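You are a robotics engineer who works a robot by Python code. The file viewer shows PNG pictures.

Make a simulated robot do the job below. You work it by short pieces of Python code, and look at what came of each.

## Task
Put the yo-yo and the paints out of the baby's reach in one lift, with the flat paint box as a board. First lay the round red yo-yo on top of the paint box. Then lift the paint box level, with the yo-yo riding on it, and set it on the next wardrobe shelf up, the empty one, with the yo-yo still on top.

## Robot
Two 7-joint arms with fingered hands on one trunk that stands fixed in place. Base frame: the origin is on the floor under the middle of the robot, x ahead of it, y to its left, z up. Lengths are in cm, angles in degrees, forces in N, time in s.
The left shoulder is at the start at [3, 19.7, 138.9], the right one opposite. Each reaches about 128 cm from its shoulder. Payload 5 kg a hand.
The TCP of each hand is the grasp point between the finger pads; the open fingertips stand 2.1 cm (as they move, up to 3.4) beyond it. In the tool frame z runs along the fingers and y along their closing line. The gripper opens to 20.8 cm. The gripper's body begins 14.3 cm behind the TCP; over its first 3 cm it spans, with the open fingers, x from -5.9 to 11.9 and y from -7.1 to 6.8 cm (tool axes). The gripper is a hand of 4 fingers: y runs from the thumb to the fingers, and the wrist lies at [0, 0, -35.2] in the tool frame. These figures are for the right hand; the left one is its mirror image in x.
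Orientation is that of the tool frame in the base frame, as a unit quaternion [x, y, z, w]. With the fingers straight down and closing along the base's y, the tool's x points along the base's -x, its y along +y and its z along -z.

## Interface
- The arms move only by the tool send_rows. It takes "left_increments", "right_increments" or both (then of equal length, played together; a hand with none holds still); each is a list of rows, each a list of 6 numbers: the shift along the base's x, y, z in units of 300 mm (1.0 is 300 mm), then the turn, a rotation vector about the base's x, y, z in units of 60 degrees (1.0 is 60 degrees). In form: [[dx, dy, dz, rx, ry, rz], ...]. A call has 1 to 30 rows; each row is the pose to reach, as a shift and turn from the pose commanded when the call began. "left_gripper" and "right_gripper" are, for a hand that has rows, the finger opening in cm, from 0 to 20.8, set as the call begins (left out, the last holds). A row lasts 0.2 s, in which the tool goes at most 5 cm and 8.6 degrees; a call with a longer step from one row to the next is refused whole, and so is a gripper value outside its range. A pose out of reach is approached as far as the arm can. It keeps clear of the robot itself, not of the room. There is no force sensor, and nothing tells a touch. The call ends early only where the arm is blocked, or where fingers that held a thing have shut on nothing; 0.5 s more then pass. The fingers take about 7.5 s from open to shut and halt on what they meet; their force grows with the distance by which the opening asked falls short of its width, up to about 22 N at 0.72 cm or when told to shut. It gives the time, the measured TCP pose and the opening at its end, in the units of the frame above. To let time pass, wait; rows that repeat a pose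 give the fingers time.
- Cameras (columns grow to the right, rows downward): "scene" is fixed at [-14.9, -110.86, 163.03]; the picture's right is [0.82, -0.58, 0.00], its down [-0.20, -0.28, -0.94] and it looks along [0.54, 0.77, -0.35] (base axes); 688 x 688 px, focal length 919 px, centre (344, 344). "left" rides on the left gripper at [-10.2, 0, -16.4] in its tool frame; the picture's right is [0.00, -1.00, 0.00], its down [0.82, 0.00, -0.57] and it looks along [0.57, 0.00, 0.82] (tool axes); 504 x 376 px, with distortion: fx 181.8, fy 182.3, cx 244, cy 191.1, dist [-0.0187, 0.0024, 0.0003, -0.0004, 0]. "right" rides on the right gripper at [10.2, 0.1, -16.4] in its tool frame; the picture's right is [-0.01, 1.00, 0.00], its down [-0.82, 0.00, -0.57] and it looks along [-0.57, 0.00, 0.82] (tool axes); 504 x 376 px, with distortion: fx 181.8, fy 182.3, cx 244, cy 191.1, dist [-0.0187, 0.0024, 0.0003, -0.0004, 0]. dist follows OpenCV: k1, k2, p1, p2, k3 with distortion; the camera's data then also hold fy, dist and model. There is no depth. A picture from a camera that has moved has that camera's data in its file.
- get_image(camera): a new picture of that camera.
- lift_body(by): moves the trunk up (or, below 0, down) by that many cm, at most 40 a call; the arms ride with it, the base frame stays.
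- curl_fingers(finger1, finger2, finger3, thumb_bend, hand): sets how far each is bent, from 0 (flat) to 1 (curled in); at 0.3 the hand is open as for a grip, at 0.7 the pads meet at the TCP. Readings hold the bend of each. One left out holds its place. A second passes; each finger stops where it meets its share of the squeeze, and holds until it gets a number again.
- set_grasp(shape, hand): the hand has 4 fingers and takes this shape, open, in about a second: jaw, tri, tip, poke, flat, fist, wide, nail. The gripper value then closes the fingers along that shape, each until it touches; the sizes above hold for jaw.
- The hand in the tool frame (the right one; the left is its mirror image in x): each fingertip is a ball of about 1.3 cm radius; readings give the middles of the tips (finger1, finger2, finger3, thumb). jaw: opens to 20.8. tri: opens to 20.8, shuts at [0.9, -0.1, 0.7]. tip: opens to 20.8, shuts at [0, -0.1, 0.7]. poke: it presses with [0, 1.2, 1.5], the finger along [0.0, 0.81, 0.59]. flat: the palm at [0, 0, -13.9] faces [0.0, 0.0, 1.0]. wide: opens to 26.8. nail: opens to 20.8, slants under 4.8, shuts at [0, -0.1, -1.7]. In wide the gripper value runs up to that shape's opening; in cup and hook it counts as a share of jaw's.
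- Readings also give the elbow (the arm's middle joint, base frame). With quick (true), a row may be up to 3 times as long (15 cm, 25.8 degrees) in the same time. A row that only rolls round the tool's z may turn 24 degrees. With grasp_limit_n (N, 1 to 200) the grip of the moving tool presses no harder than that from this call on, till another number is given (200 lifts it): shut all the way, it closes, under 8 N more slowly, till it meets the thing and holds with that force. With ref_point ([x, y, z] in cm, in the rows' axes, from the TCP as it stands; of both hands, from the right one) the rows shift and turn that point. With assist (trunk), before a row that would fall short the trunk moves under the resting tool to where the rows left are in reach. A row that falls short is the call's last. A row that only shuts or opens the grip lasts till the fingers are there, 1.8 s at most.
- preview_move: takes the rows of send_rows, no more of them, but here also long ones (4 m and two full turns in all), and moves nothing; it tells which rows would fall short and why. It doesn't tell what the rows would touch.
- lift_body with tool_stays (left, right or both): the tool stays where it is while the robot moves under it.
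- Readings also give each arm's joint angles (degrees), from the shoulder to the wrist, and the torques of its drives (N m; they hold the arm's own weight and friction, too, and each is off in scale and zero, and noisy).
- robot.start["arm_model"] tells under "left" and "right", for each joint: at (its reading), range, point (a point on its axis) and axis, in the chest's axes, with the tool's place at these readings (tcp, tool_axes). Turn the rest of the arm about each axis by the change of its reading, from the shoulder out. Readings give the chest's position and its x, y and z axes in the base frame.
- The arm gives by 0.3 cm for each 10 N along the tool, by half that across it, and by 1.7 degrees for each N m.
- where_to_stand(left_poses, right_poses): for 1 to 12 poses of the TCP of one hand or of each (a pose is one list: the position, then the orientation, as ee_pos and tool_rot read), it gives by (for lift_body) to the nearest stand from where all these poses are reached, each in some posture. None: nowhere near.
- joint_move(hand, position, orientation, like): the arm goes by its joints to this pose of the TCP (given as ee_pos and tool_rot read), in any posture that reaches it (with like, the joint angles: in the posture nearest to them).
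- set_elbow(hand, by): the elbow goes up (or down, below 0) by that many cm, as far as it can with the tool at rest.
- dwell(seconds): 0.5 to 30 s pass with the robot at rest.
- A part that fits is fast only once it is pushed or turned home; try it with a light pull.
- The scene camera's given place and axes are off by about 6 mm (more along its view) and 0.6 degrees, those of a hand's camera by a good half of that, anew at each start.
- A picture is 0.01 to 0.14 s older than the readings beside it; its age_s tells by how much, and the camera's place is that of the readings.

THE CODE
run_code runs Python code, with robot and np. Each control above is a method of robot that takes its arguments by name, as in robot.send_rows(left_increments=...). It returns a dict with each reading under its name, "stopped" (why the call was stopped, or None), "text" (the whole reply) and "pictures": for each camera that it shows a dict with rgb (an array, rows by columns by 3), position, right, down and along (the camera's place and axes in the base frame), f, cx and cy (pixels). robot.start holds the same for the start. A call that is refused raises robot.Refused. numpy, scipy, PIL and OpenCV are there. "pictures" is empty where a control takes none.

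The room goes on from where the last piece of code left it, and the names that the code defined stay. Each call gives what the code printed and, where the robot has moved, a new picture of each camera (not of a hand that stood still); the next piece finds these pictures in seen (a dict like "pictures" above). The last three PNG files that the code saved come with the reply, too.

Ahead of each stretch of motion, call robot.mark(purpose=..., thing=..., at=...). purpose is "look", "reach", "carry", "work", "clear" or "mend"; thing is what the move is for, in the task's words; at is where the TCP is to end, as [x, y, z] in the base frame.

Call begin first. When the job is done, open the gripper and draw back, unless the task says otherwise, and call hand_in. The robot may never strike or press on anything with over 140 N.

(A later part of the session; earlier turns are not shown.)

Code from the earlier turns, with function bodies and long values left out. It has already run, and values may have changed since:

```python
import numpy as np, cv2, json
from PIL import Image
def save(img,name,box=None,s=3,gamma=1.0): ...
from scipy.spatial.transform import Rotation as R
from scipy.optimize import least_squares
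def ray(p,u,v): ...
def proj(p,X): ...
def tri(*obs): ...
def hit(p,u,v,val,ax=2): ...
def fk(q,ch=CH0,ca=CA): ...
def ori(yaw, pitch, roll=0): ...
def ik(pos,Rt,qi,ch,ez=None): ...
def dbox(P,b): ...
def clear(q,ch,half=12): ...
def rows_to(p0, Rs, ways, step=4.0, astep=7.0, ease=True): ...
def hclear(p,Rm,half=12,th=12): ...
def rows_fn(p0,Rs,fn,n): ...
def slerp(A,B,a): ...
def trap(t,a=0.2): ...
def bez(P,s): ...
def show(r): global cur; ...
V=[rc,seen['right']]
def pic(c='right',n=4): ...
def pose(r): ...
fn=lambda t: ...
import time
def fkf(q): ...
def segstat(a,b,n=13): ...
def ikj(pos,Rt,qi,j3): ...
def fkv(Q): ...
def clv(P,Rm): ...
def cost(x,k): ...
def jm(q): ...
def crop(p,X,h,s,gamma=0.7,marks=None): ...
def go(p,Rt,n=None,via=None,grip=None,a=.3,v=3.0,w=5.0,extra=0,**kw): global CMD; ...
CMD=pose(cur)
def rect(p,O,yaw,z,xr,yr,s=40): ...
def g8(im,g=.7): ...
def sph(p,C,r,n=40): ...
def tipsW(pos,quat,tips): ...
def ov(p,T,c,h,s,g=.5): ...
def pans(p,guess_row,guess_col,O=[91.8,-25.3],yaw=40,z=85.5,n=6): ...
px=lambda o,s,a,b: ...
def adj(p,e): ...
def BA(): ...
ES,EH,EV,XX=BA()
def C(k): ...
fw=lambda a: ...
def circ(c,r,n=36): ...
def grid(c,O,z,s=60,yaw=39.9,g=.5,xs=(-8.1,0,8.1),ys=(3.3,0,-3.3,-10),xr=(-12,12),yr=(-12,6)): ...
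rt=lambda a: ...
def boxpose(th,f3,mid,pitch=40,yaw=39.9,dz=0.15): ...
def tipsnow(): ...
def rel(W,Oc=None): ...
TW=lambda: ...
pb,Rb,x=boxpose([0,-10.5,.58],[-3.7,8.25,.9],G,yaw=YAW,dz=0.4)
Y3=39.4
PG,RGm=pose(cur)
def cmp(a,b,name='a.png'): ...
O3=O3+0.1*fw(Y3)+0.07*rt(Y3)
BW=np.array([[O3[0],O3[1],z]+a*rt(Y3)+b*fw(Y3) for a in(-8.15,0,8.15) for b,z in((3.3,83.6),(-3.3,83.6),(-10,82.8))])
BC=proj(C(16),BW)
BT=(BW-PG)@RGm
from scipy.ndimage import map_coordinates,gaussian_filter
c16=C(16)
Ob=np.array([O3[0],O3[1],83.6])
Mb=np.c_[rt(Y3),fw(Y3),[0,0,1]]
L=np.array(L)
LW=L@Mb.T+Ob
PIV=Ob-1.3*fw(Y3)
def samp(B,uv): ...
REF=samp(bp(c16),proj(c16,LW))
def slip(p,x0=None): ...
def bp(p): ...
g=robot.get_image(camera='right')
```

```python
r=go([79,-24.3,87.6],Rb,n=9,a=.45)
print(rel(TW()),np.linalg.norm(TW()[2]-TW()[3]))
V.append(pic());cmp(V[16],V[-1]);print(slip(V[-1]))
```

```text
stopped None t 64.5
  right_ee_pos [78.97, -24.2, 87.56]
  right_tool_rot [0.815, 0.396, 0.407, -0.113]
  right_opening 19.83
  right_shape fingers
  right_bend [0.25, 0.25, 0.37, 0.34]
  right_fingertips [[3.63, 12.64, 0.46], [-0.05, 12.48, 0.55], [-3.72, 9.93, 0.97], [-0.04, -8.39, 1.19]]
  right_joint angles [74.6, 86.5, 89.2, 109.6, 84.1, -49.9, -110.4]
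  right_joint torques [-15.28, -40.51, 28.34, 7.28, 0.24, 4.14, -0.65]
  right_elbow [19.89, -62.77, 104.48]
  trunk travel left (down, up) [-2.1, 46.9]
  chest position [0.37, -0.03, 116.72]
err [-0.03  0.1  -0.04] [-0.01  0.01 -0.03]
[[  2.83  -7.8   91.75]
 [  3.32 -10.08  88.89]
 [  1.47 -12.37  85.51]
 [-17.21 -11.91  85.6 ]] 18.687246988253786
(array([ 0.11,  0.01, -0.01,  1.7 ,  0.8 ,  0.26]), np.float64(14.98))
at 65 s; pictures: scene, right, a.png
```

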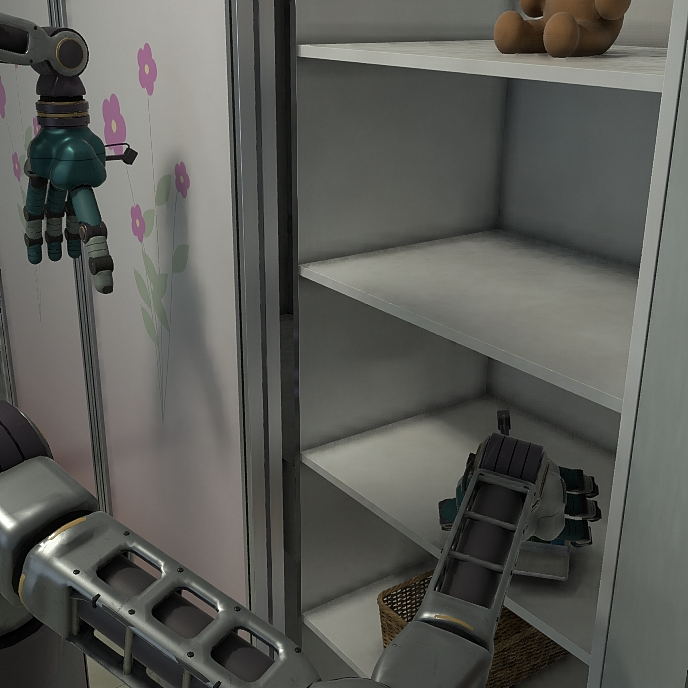

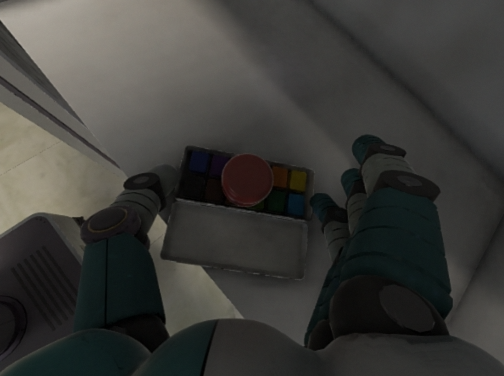

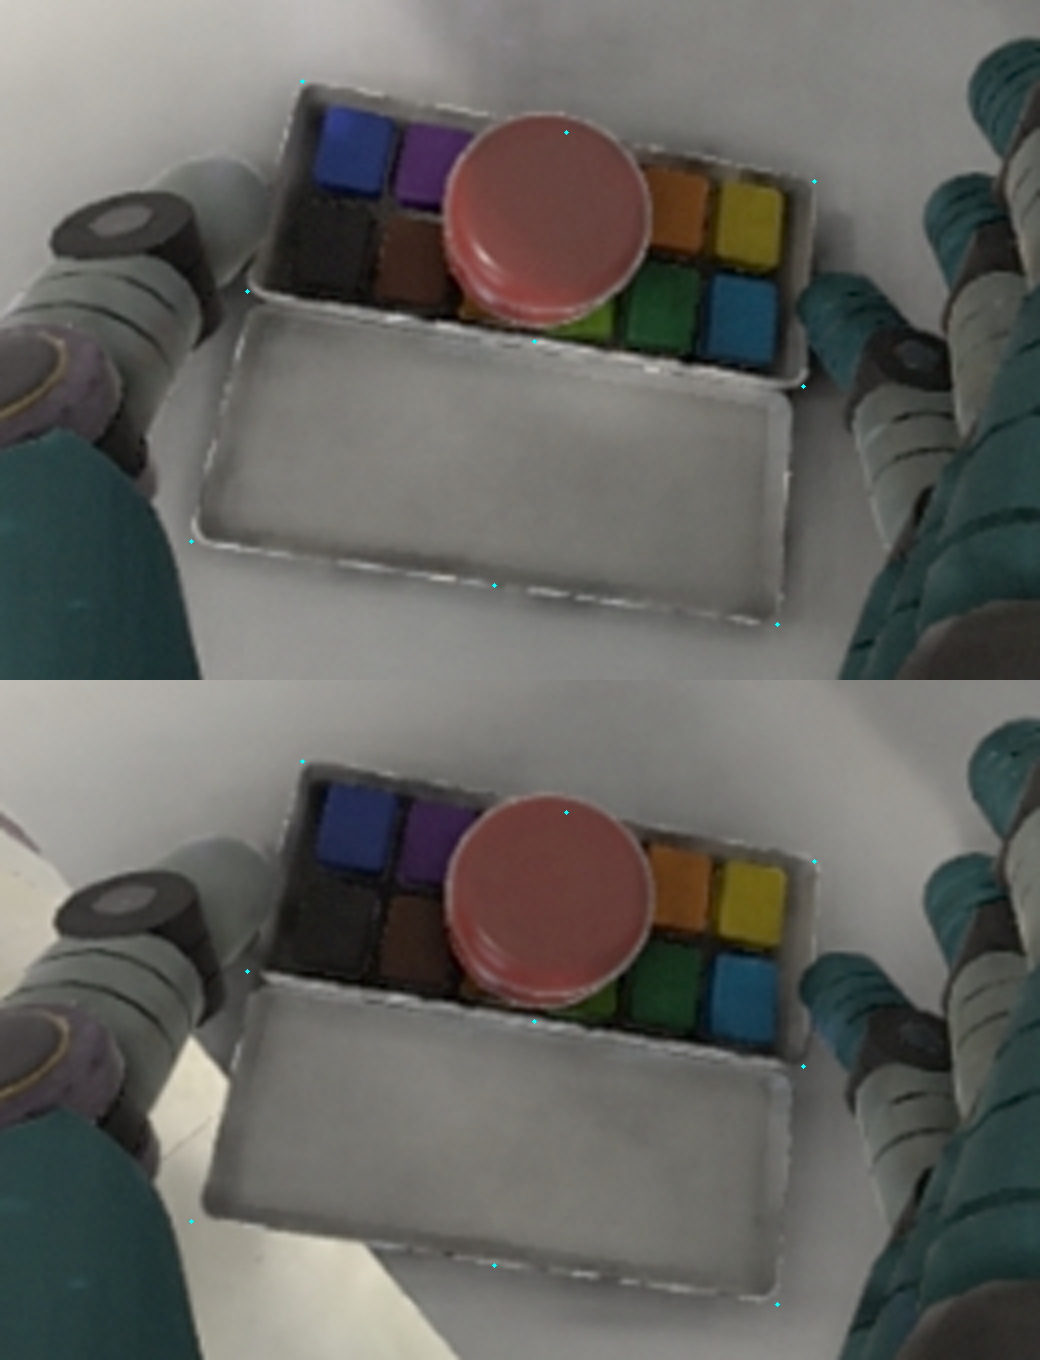

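```python
Rl=R.from_rotvec(-np.radians(2.0)*rt(Y3)).as_matrix()@Rb
pt=np.array([54.,-25.5,90.5]);p0,Rs=CMD
rows=rows_fn(p0,Rs,lambda t:(p0+(pt-p0)*trap(t,.45),slerp(Rs,Rl,trap(t,.45))),14)
pv=robot.preview_move(right_increments=rows);print(pv['text'])
if 'every row is in reach' in pv['text']:
    r=go(pt,Rl,n=14,a=.45)
    print(TW(),np.linalg.norm(TW()[2]-TW()[3]));pc,Rc=pose(cur);print((BT@Rc.T+pc).max(0))
    V.append(pic());cmp(V[16],V[-1]);print(slip(V[-1]))
```

```text
every row is in reach
right fingertips at the last pose, as now bent (base frame): [[65.0, -31.3, 94.5], [63.5, -33.4, 91.7], [60.5, -33.5, 88.4], [48.4, -19.3, 88.5]]
stopped None t 67.6
  right_ee_pos [53.96, -25.46, 90.57]
  right_tool_rot [0.821, 0.4, 0.392, -0.111]
  right_opening 19.83
  right_shape fingers
  right_bend [0.25, 0.25, 0.37, 0.34]
  right_fingertips [[3.63, 12.64, 0.46], [-0.05, 12.48, 0.55], [-3.72, 9.93, 0.97], [-0.04, -8.39, 1.19]]
  right_joint angles [102.1, 82.6, 95.5, 141.1, 86.6, -52.2, -104.7]
  right_joint torques [-7.86, -29.14, 21.68, 5.01, -0.19, 4.11, -0.68]
  right_elbow [-2.73, -66.29, 107.1]
  trunk travel left (down, up) [-2.1, 46.9]
  chest position [0.1, -0.16, 116.79]
err [-0.04  0.04  0.07] [0.13 0.01 0.18]
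[[ 64.97 -31.45  94.58]
 [ 63.53 -33.39  91.81]
 [ 60.5  -33.61  88.5 ]
 [ 48.36 -19.39  88.64]] 18.687246988253786
[ 63.02 -17.12  88.65]
(array([ 0.12,  0.11, -0.62, 12.85, -0.01,  0.03]), np.float64(19.05))
at 68 s; pictures: scene, right, a.png
```

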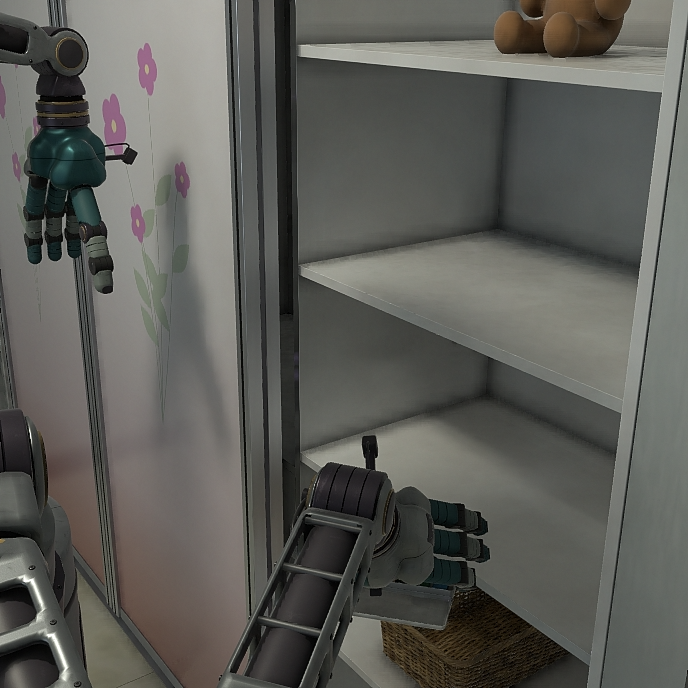

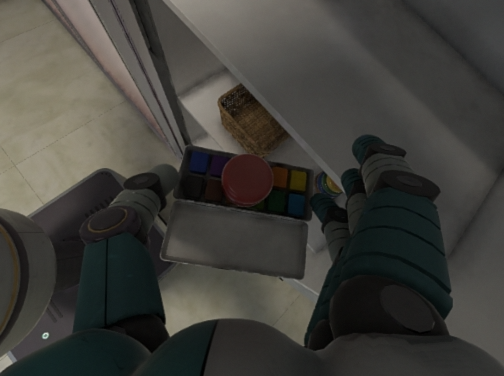

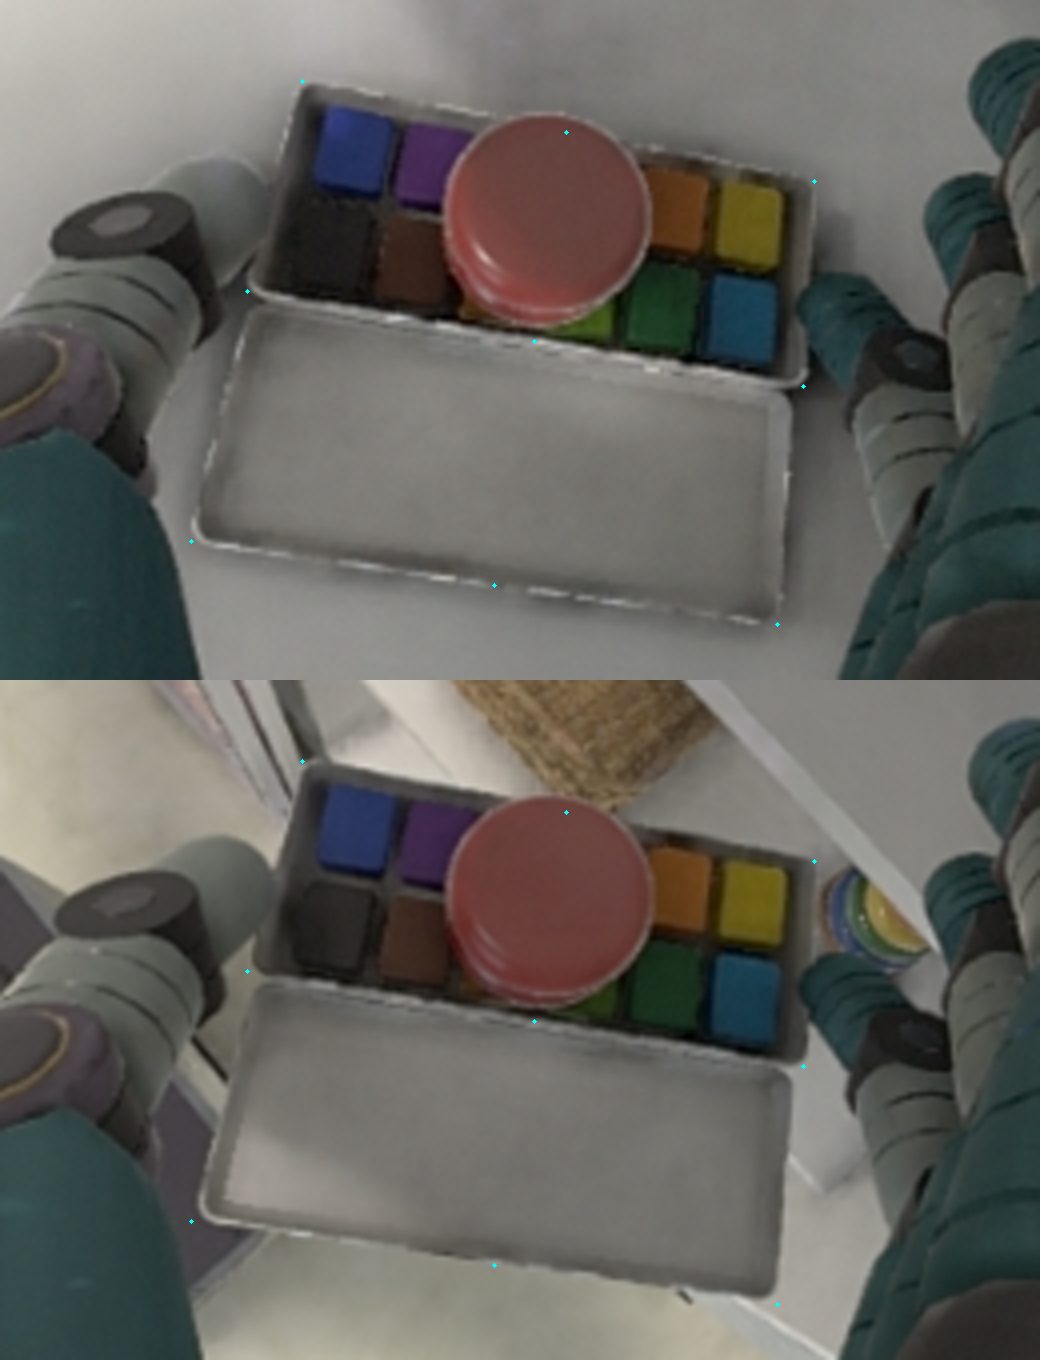

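```python
r=robot.lift_body(by=34.2);show(r)
CMD=(CMD[0]+[0,0,34.2],CMD[1]);print(TW(),np.linalg.norm(TW()[2]-TW()[3]))
V.append(pic());cmp(V[-2],V[-1])
pc,Rc=pose(cur);s_=adj(pic('scene'),ES)
Rk=R.from_rotvec(np.radians(2)*rt(Y3)).as_matrix()
BT2=(((BW-PIV)@Rk.T+PIV)-PG)@RGm
im,o=crop(s_,pc,(110,70),6,.55,BT2@Rc.T+pc);Image.fromarray(im).save('b.png')
```

```text
stopped None t 72.4
  right_ee_pos [53.95, -25.4, 124.66]
  right_tool_rot [0.821, 0.4, 0.392, -0.112]
  right_opening 19.83
  right_shape fingers
  right_bend [0.25, 0.25, 0.37, 0.34]
  right_fingertips [[3.63, 12.64, 0.46], [-0.05, 12.48, 0.55], [-3.72, 9.93, 0.97], [-0.04, -8.39, 1.19]]
  right_joint angles [102.0, 82.7, 95.5, 140.9, 86.8, -52.3, -104.9]
  right_joint torques [-5.93, -28.76, 21.53, 4.36, -0.16, 4.05, -0.82]
  right_elbow [-2.81, -66.04, 141.0]
  trunk travel left (down, up) [-36.3, 12.7]
  chest position [0.3, -0.11, 150.91]
[[ 64.97 -31.39 128.65]
 [ 63.53 -33.33 125.87]
 [ 60.49 -33.54 122.57]
 [ 48.35 -19.34 122.75]] 18.687246988253783
at 72 s; pictures: scene, right, left, a.png, b.png
```

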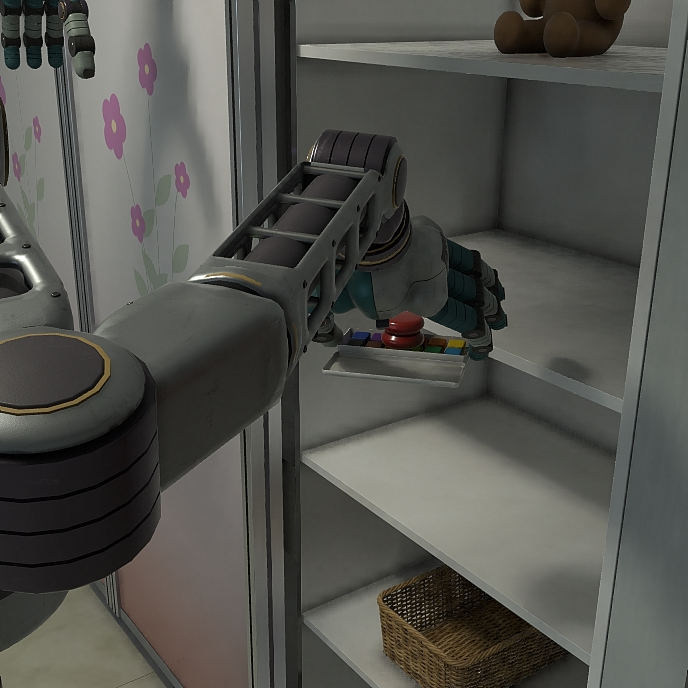

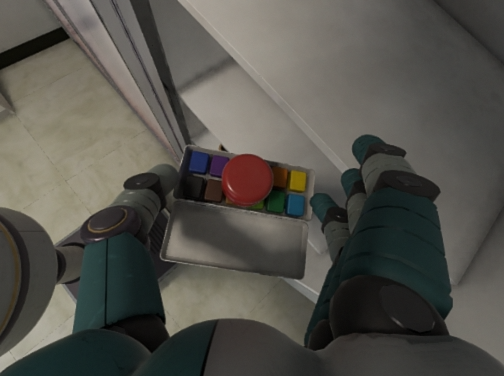

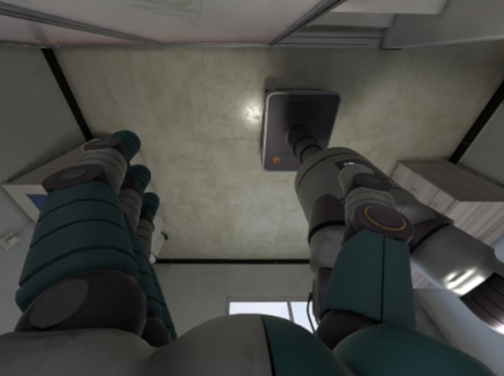

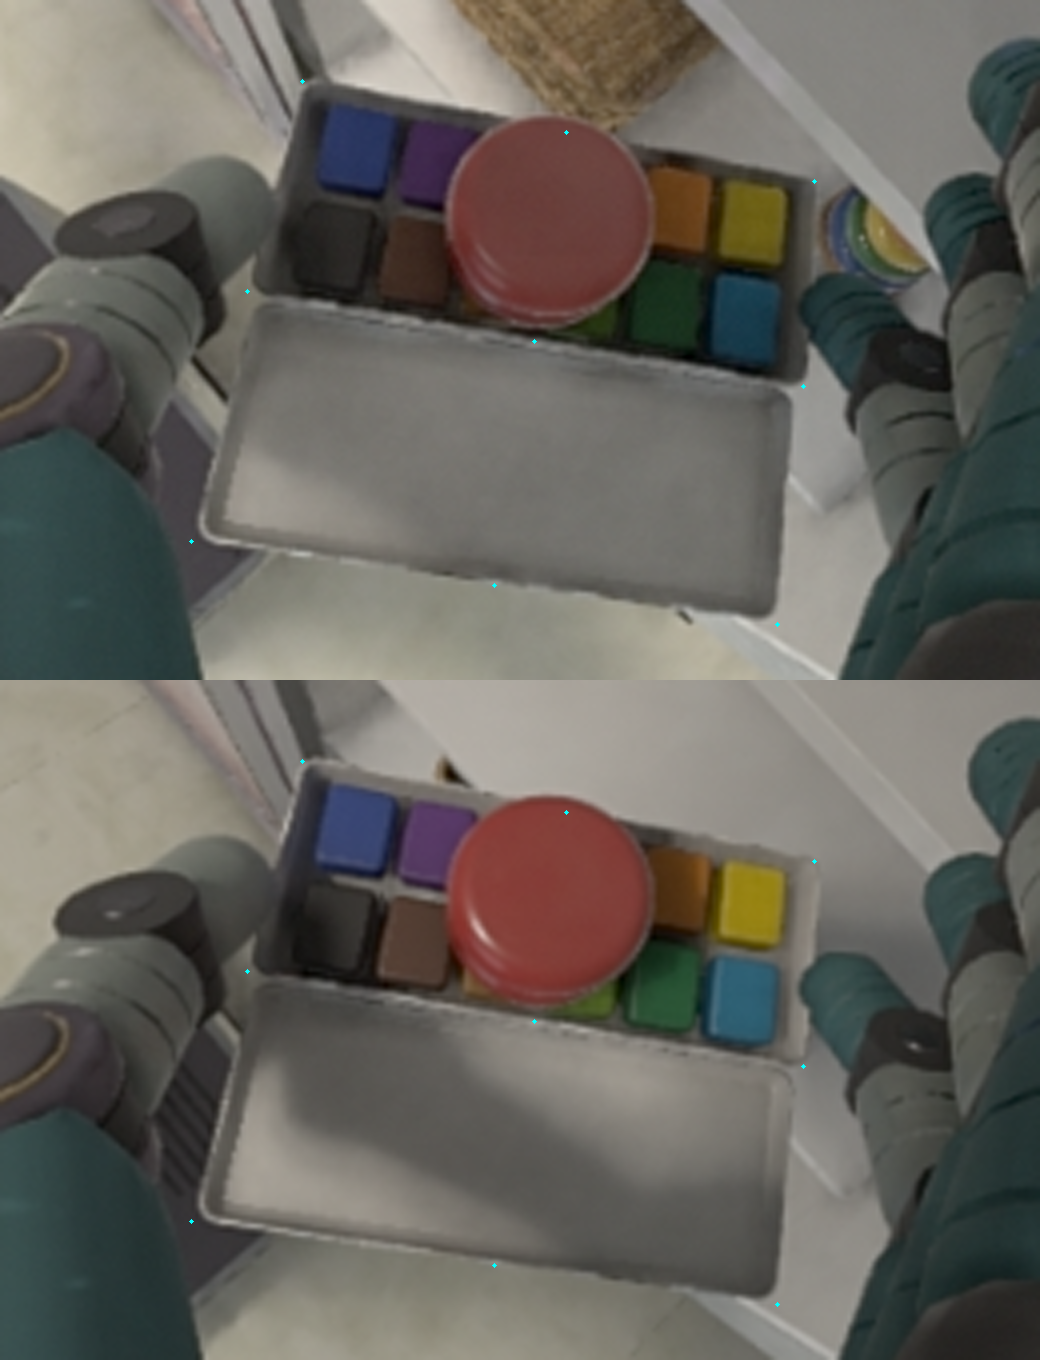

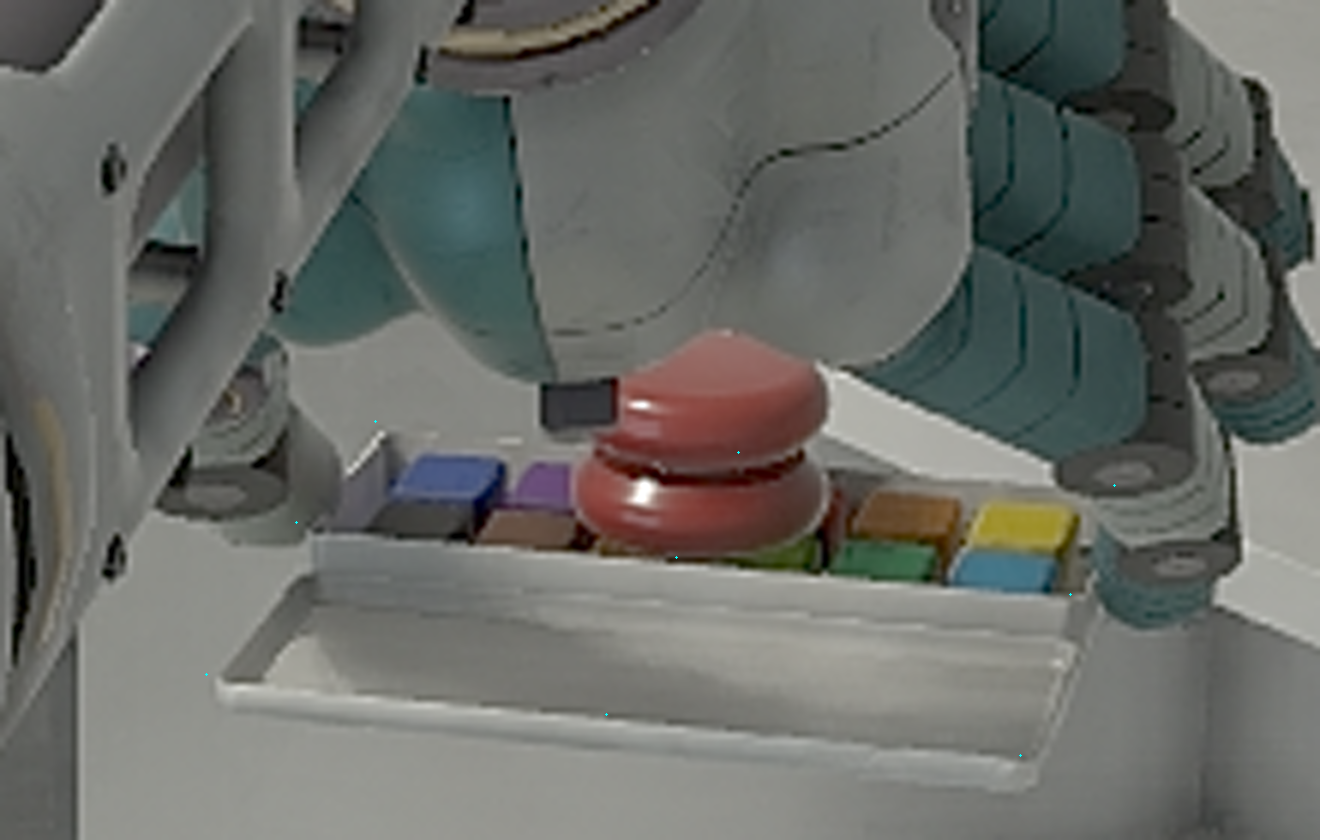

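```python
a_,b_=adj(V[-2],EH),adj(V[-1],EH)
za=hit(a_,*px((110,125),4,820,100),69.8,0);zb=hit(b_,*px((110,125),4,893,100),69.8,0);print(za,zb)
if 118<zb[2]<120:
    robot.mark(purpose='carry',thing='paint box',at=[90,-22.5,122.5])
    r=go([90,-22.5,123.3],Rl,via=[[68,-24.5,124.9],[86,-22.7,124.6]],n=20,a=.4)
    print(TW(),np.linalg.norm(TW()[2]-TW()[3]))
    V.append(pic());cmp(V[-2],V[-1])
    pc,Rc=pose(cur);s_=adj(pic('scene'),ES)
    im,o=crop(s_,pc,(110,70),6,.55,BT2@Rc.T+pc);Image.fromarray(im).save('b.png')
```

```text
[ 69.8  -28.06  82.46] [ 69.8  -29.89 119.81]
stopped None t 76.6
  right_ee_pos [90.06, -22.5, 123.15]
  right_tool_rot [0.822, 0.401, 0.39, -0.111]
  right_opening 19.83
  right_shape fingers
  right_bend [0.25, 0.25, 0.37, 0.34]
  right_fingertips [[3.63, 12.64, 0.46], [-0.05, 12.48, 0.55], [-3.72, 9.93, 0.97], [-0.04, -8.39, 1.19]]
  right_joint angles [60.6, 85.6, 89.3, 92.1, 88.0, -52.5, -114.8]
  right_joint torques [-17.84, -48.64, 28.77, 7.24, 0.23, 3.84, -0.58]
  right_elbow [30.1, -57.94, 140.95]
  trunk travel left (down, up) [-36.3, 12.7]
  chest position [0.33, -0.11, 151.01]
err [ 0.06  0.   -0.15] [-0.02  0.23  0.25]
[[101.09 -28.46 127.13]
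 [ 99.64 -30.42 124.37]
 [ 96.6  -30.64 121.08]
 [ 84.45 -16.45 121.23]] 18.68724698825378
at 77 s; pictures: scene, right, a.png, b.png
```

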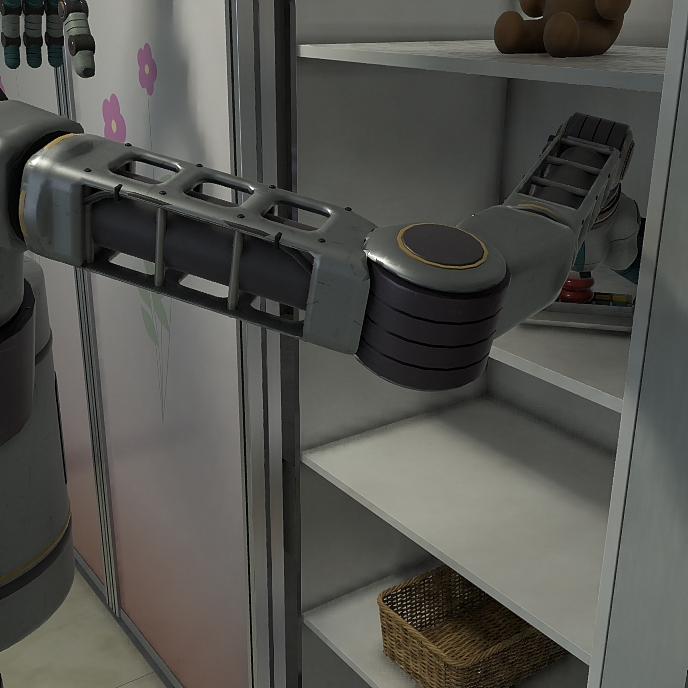

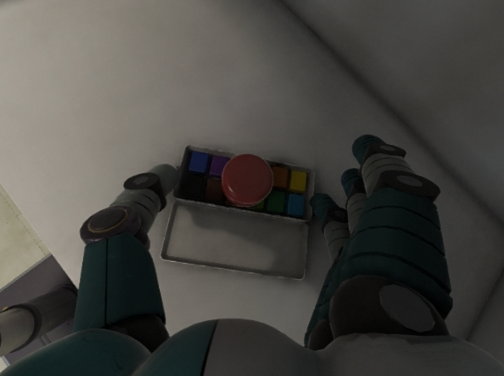

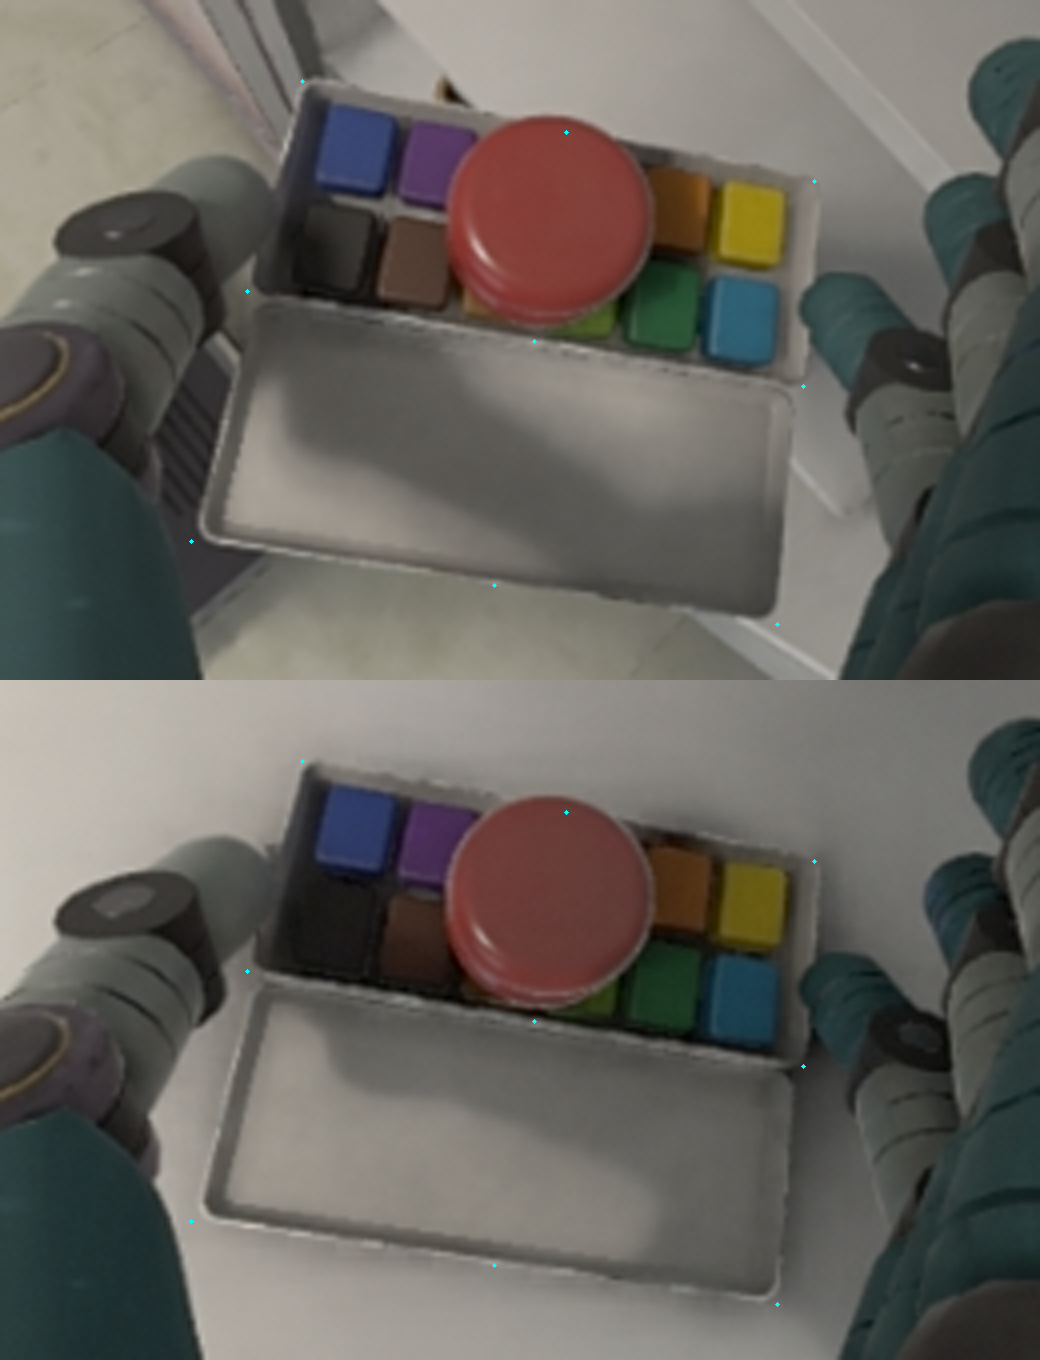

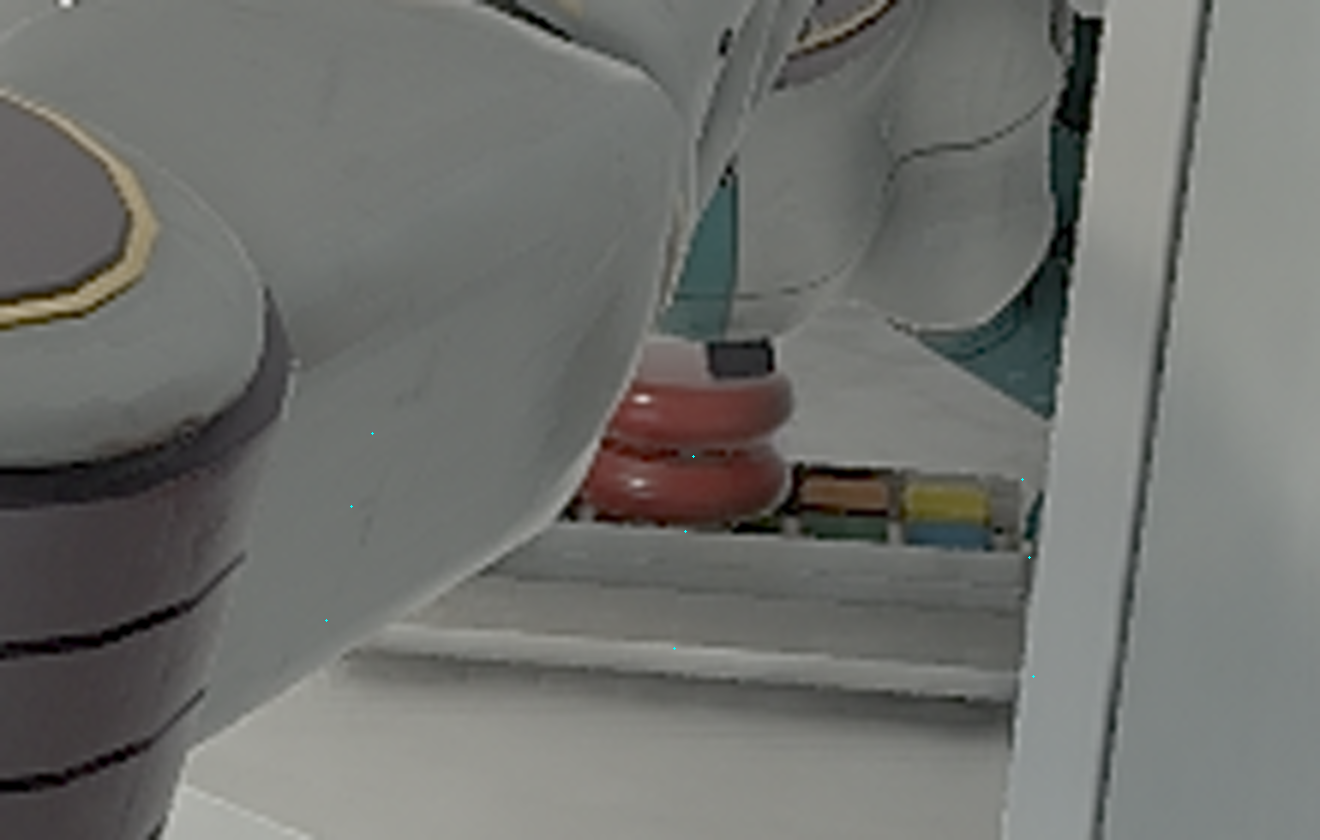

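```python
r=go([90,-22.5,122.55],Rl,n=4,a=.4)
print(TW(),np.linalg.norm(TW()[2]-TW()[3]))
V.append(pic());cmp(V[-2],V[-1])
s_=adj(pic('scene'),ES)
im,o=crop(s_,pc,(110,70),6,.55);Image.fromarray(im).save('b.png')
```

```text
stopped None t 77.6
  right_ee_pos [89.97, -22.46, 122.76]
  right_tool_rot [0.822, 0.398, 0.391, -0.113]
  right_opening 19.8
  right_shape fingers
  right_bend [0.25, 0.25, 0.37, 0.34]
  right_fingertips [[3.63, 12.64, 0.46], [-0.05, 12.48, 0.55], [-3.72, 9.93, 0.97], [-0.04, -8.39, 1.19]]
  right_joint angles [60.7, 85.9, 89.0, 91.7, 88.2, -52.2, -115.2]
  right_joint torques [-15.66, -46.17, 25.49, 6.68, -0.3, 2.61, -1.0]
  right_elbow [30.09, -57.91, 140.59]
  trunk travel left (down, up) [-36.3, 12.7]
  chest position [0.31, -0.1, 151.02]
err [-0.03  0.04  0.21] [0.35 0.26 0.04]
[[100.98 -28.49 126.7 ]
 [ 99.53 -30.42 123.92]
 [ 96.48 -30.61 120.63]
 [ 84.38 -16.37 120.88]] 18.687246988253786
at 78 s; pictures: scene, right, a.png, b.png
```

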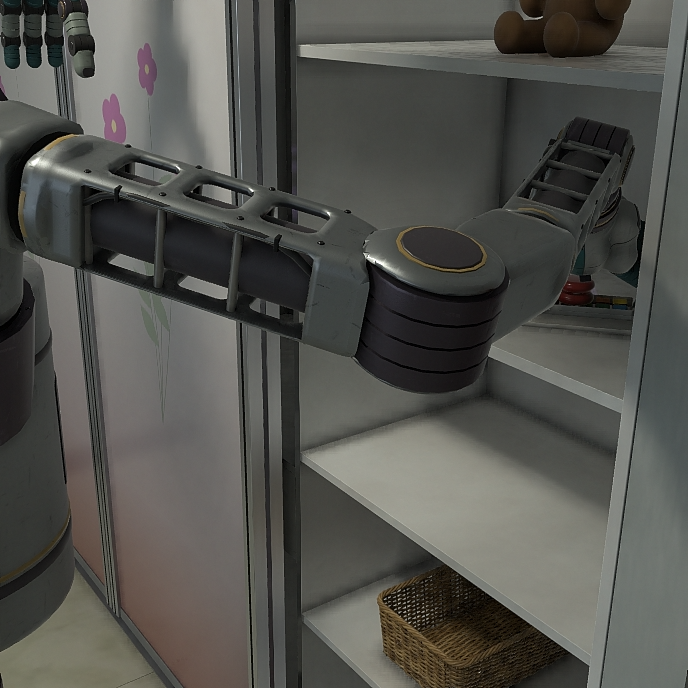

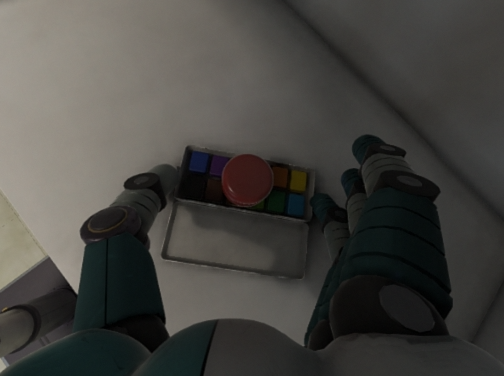

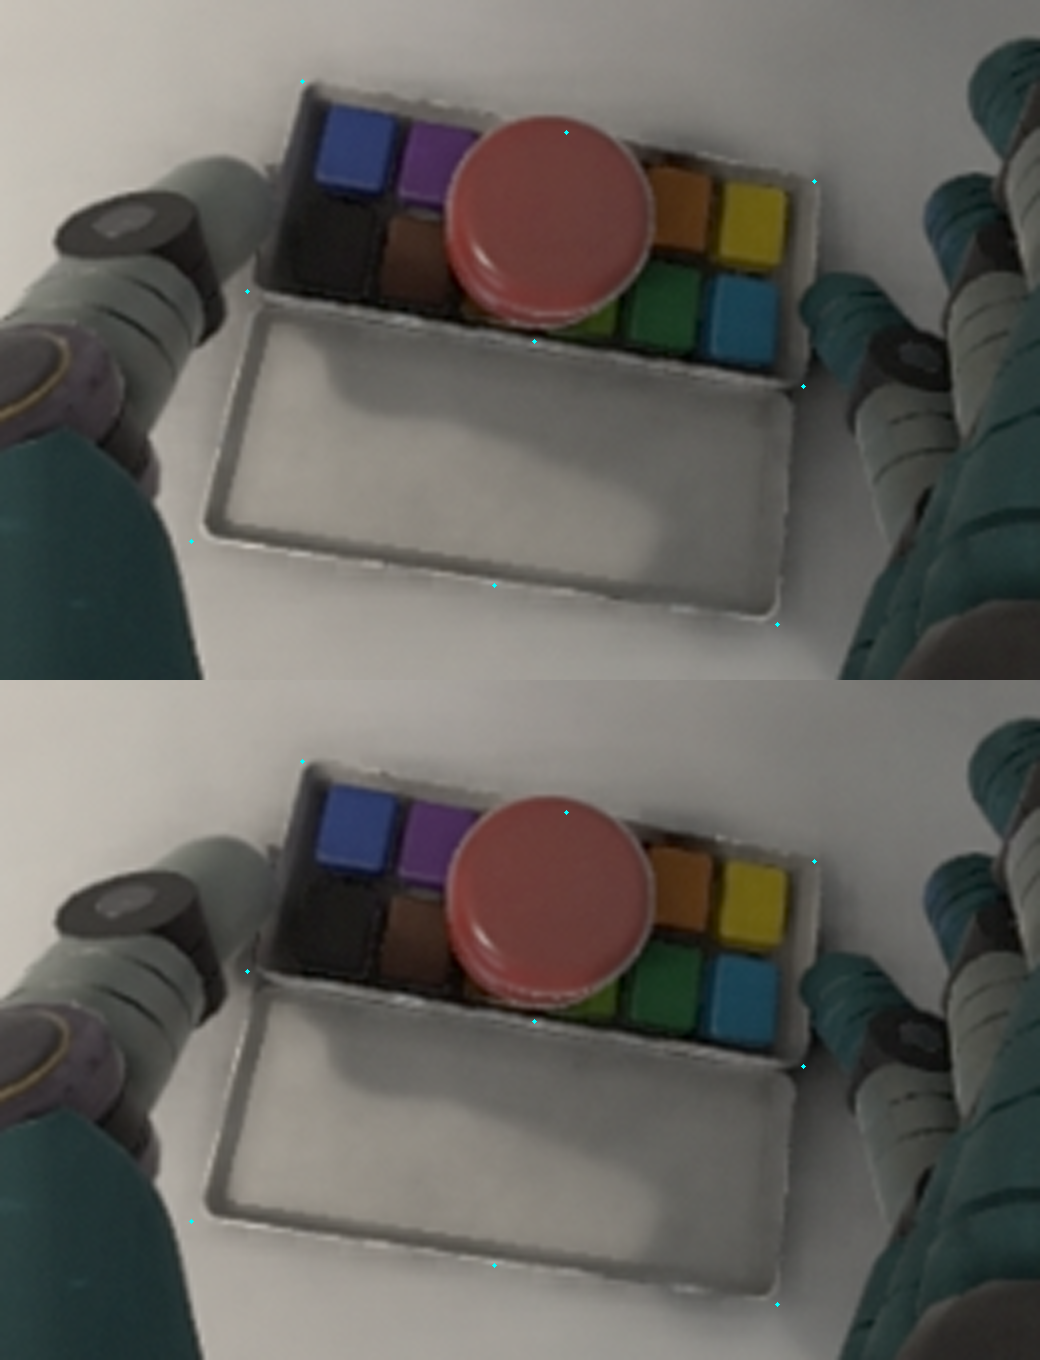

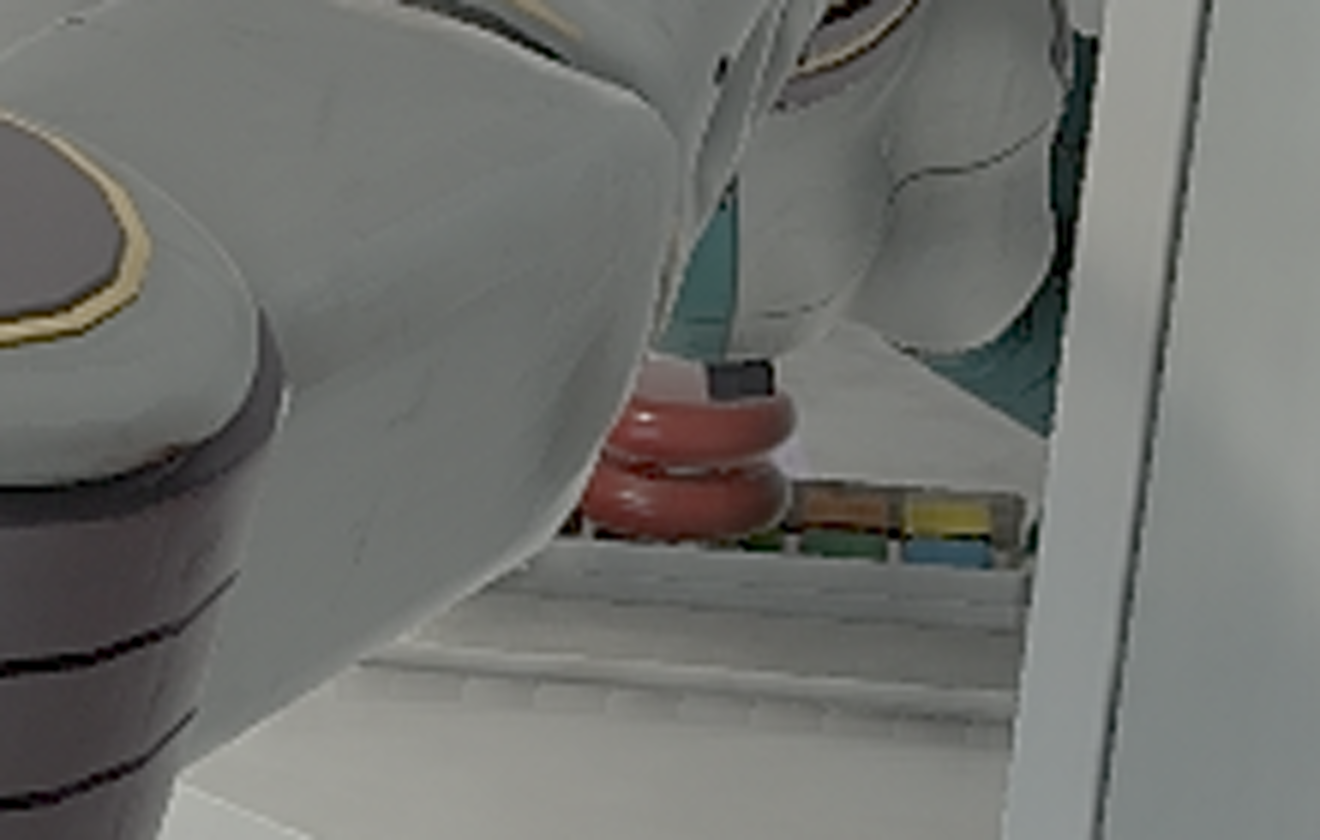

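```python
robot.mark(purpose='clear',thing='paint box',at=[56,-29,131])
r=robot.curl_fingers(finger3=0.25,thumb_bend=0.29,hand='right');show(r);print(TW())
V.append(pic());cmp(V[-2],V[-1])
```

```text
stopped None t 78.9
  right_ee_pos [90.22, -22.46, 122.93]
  right_tool_rot [0.823, 0.398, 0.39, -0.116]
  right_opening 19.98
  right_shape fingers
  right_bend [0.25, 0.25, 0.31, 0.33]
  right_fingertips [[3.63, 12.64, 0.46], [-0.05, 12.48, 0.55], [-3.68, 11.24, 0.88], [-0.02, -8.58, 1.52]]
  right_joint angles [60.6, 86.0, 89.2, 91.4, 88.7, -52.4, -115.4]
  right_joint torques [-16.11, -44.69, 22.76, 8.21, 0.23, 2.02, -0.82]
  right_elbow [30.13, -58.08, 141.02]
  trunk travel left (down, up) [-36.3, 12.7]
  chest position [0.3, -0.11, 151.01]
[[101.26 -28.48 126.79]
 [ 99.8  -30.41 124.01]
 [ 97.68 -31.48 120.98]
 [ 84.66 -16.08 120.87]]
at 79 s; pictures: scene, a.png
```

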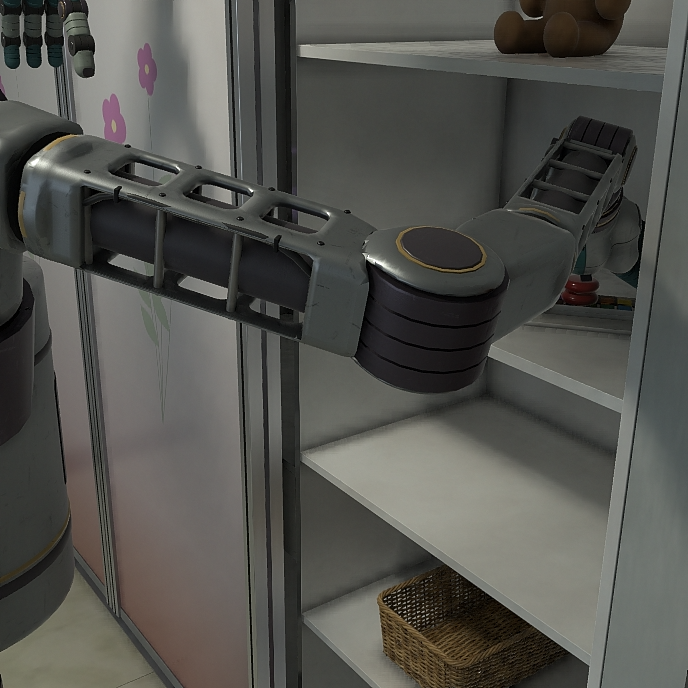

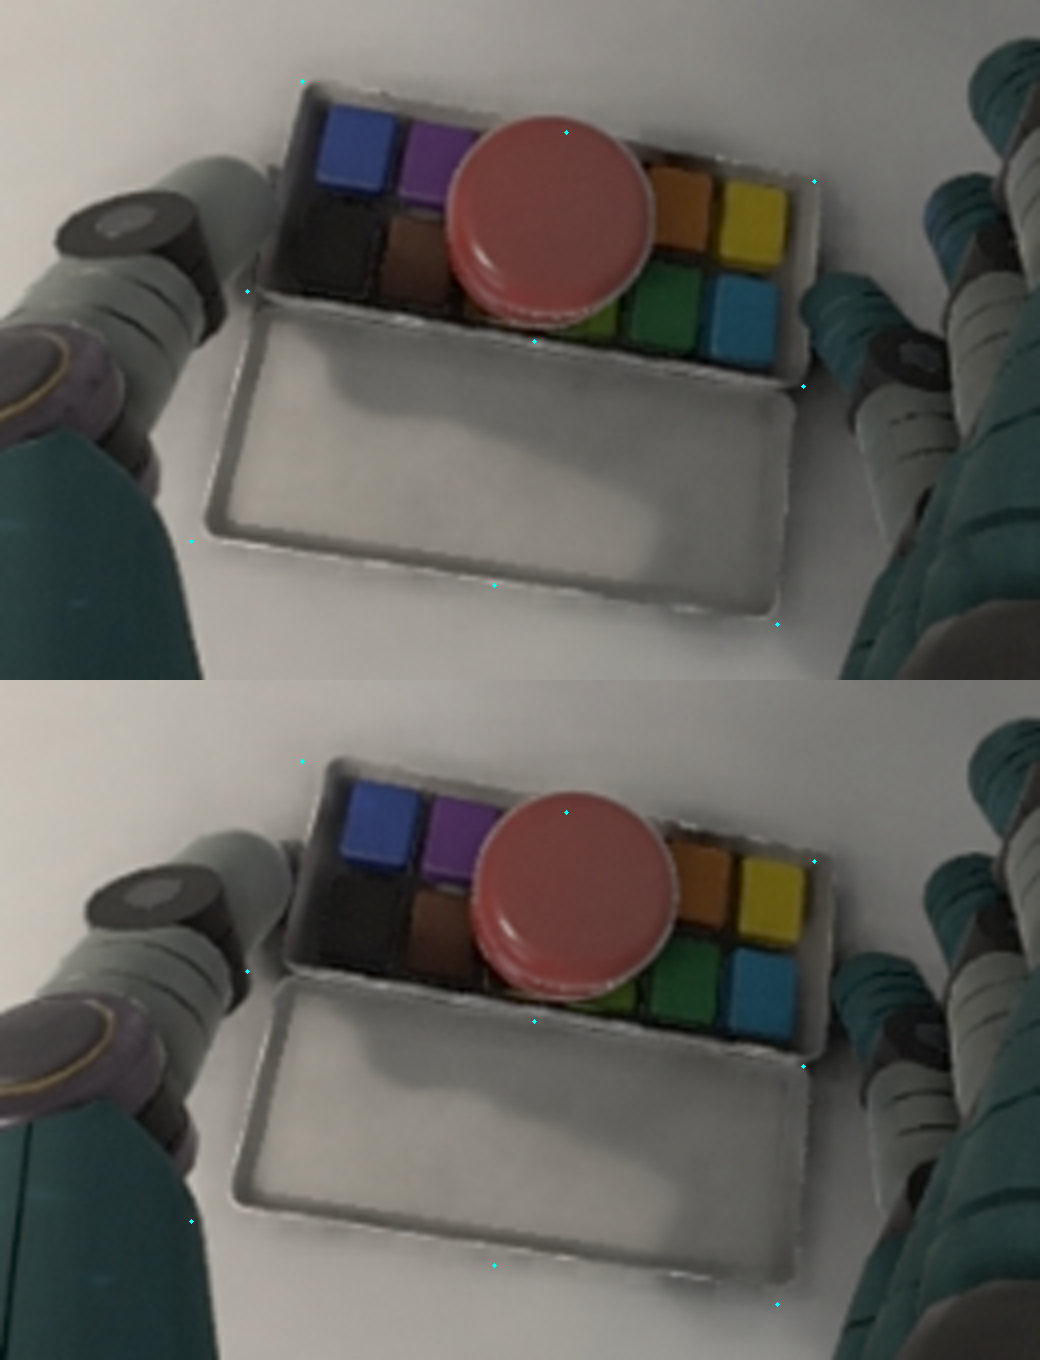

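```python
Ru=R.from_rotvec(np.radians(6.5)*rt(Y3)).as_matrix()@Rl
p0,Rs=CMD;pu=p0+[-0.6,-0.4,4.2]
ss=[.08,.12,.16,.22,.32,.48,.68,.88,1.]
rows=rows_fn(p0,Rs,lambda t:(p0+(pu-p0)*ss[round(t*9)-1],slerp(Rs,Ru,ss[round(t*9)-1])),9)
r=robot.send_rows(right_increments=rows);show(r);CMD=(pu,Ru);print(TW())
```

```text
stopped None t 81.2
  right_ee_pos [89.35, -22.9, 126.66]
  right_tool_rot [0.801, 0.39, 0.438, -0.122]
  right_opening 23.62
  right_shape fingers
  right_bend [0.25, 0.25, 0.25, 0.23]
  right_fingertips [[3.63, 12.64, 0.46], [-0.05, 12.48, 0.55], [-3.76, 12.44, 0.49], [-0.05, -12.26, 0.41]]
  right_joint angles [64.1, 87.1, 92.3, 95.3, 88.9, -49.4, -116.6]
  right_joint torques [-16.43, -46.21, 28.6, 7.69, 0.59, 3.8, -0.7]
  right_elbow [27.61, -58.93, 139.58]
  trunk travel left (down, up) [-36.3, 12.7]
  chest position [0.3, -0.1, 151.03]
[[100.01 -29.19 131.13]
 [ 98.79 -30.94 128.12]
 [ 97.57 -32.87 125.2 ]
 [ 80.62 -14.54 124.59]]
at 81 s; pictures: scene, right
```

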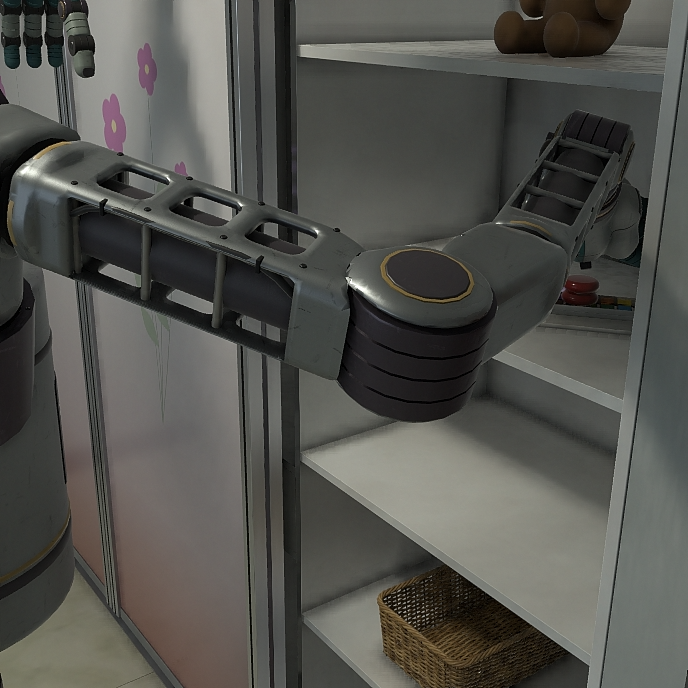

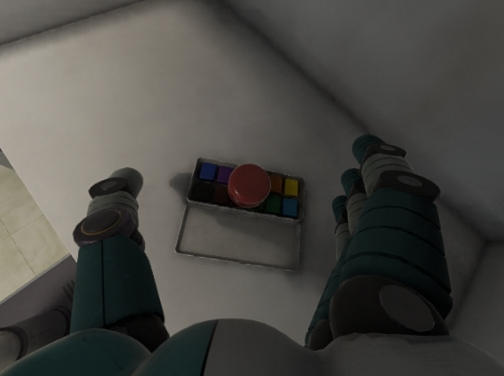

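```python
robot.mark(purpose='clear',thing='paint box',at=[57,-25,129])
r=go([57,-25,129],Ru,n=12)
pf=adj(pic(),EH);s_=adj(pic('scene'),ES)
save(s_['rgb'],'a.png',None,2,.7);save(pf['rgb'],'b.png',None,3,.7)
```

```text
stopped None t 84.1
  right_ee_pos [56.99, -24.92, 129.21]
  right_tool_rot [0.798, 0.39, 0.442, -0.122]
  right_opening 23.62
  right_shape fingers
  right_bend [0.25, 0.25, 0.25, 0.23]
  right_fingertips [[3.63, 12.64, 0.46], [-0.05, 12.48, 0.55], [-3.76, 12.44, 0.49], [-0.05, -12.26, 0.41]]
  right_joint angles [100.8, 84.8, 98.8, 139.2, 89.1, -49.7, -106.6]
  right_joint torques [-7.3, -29.45, 20.17, 4.5, -0.1, 3.8, -0.51]
  right_elbow [-1.88, -66.25, 139.34]
  trunk travel left (down, up) [-36.3, 12.7]
  chest position [0.2, -0.05, 150.86]
err [-0.01  0.08  0.21] [ 0.07 -0.09  0.15]
at 84 s; pictures: scene, right, a.png, b.png
```

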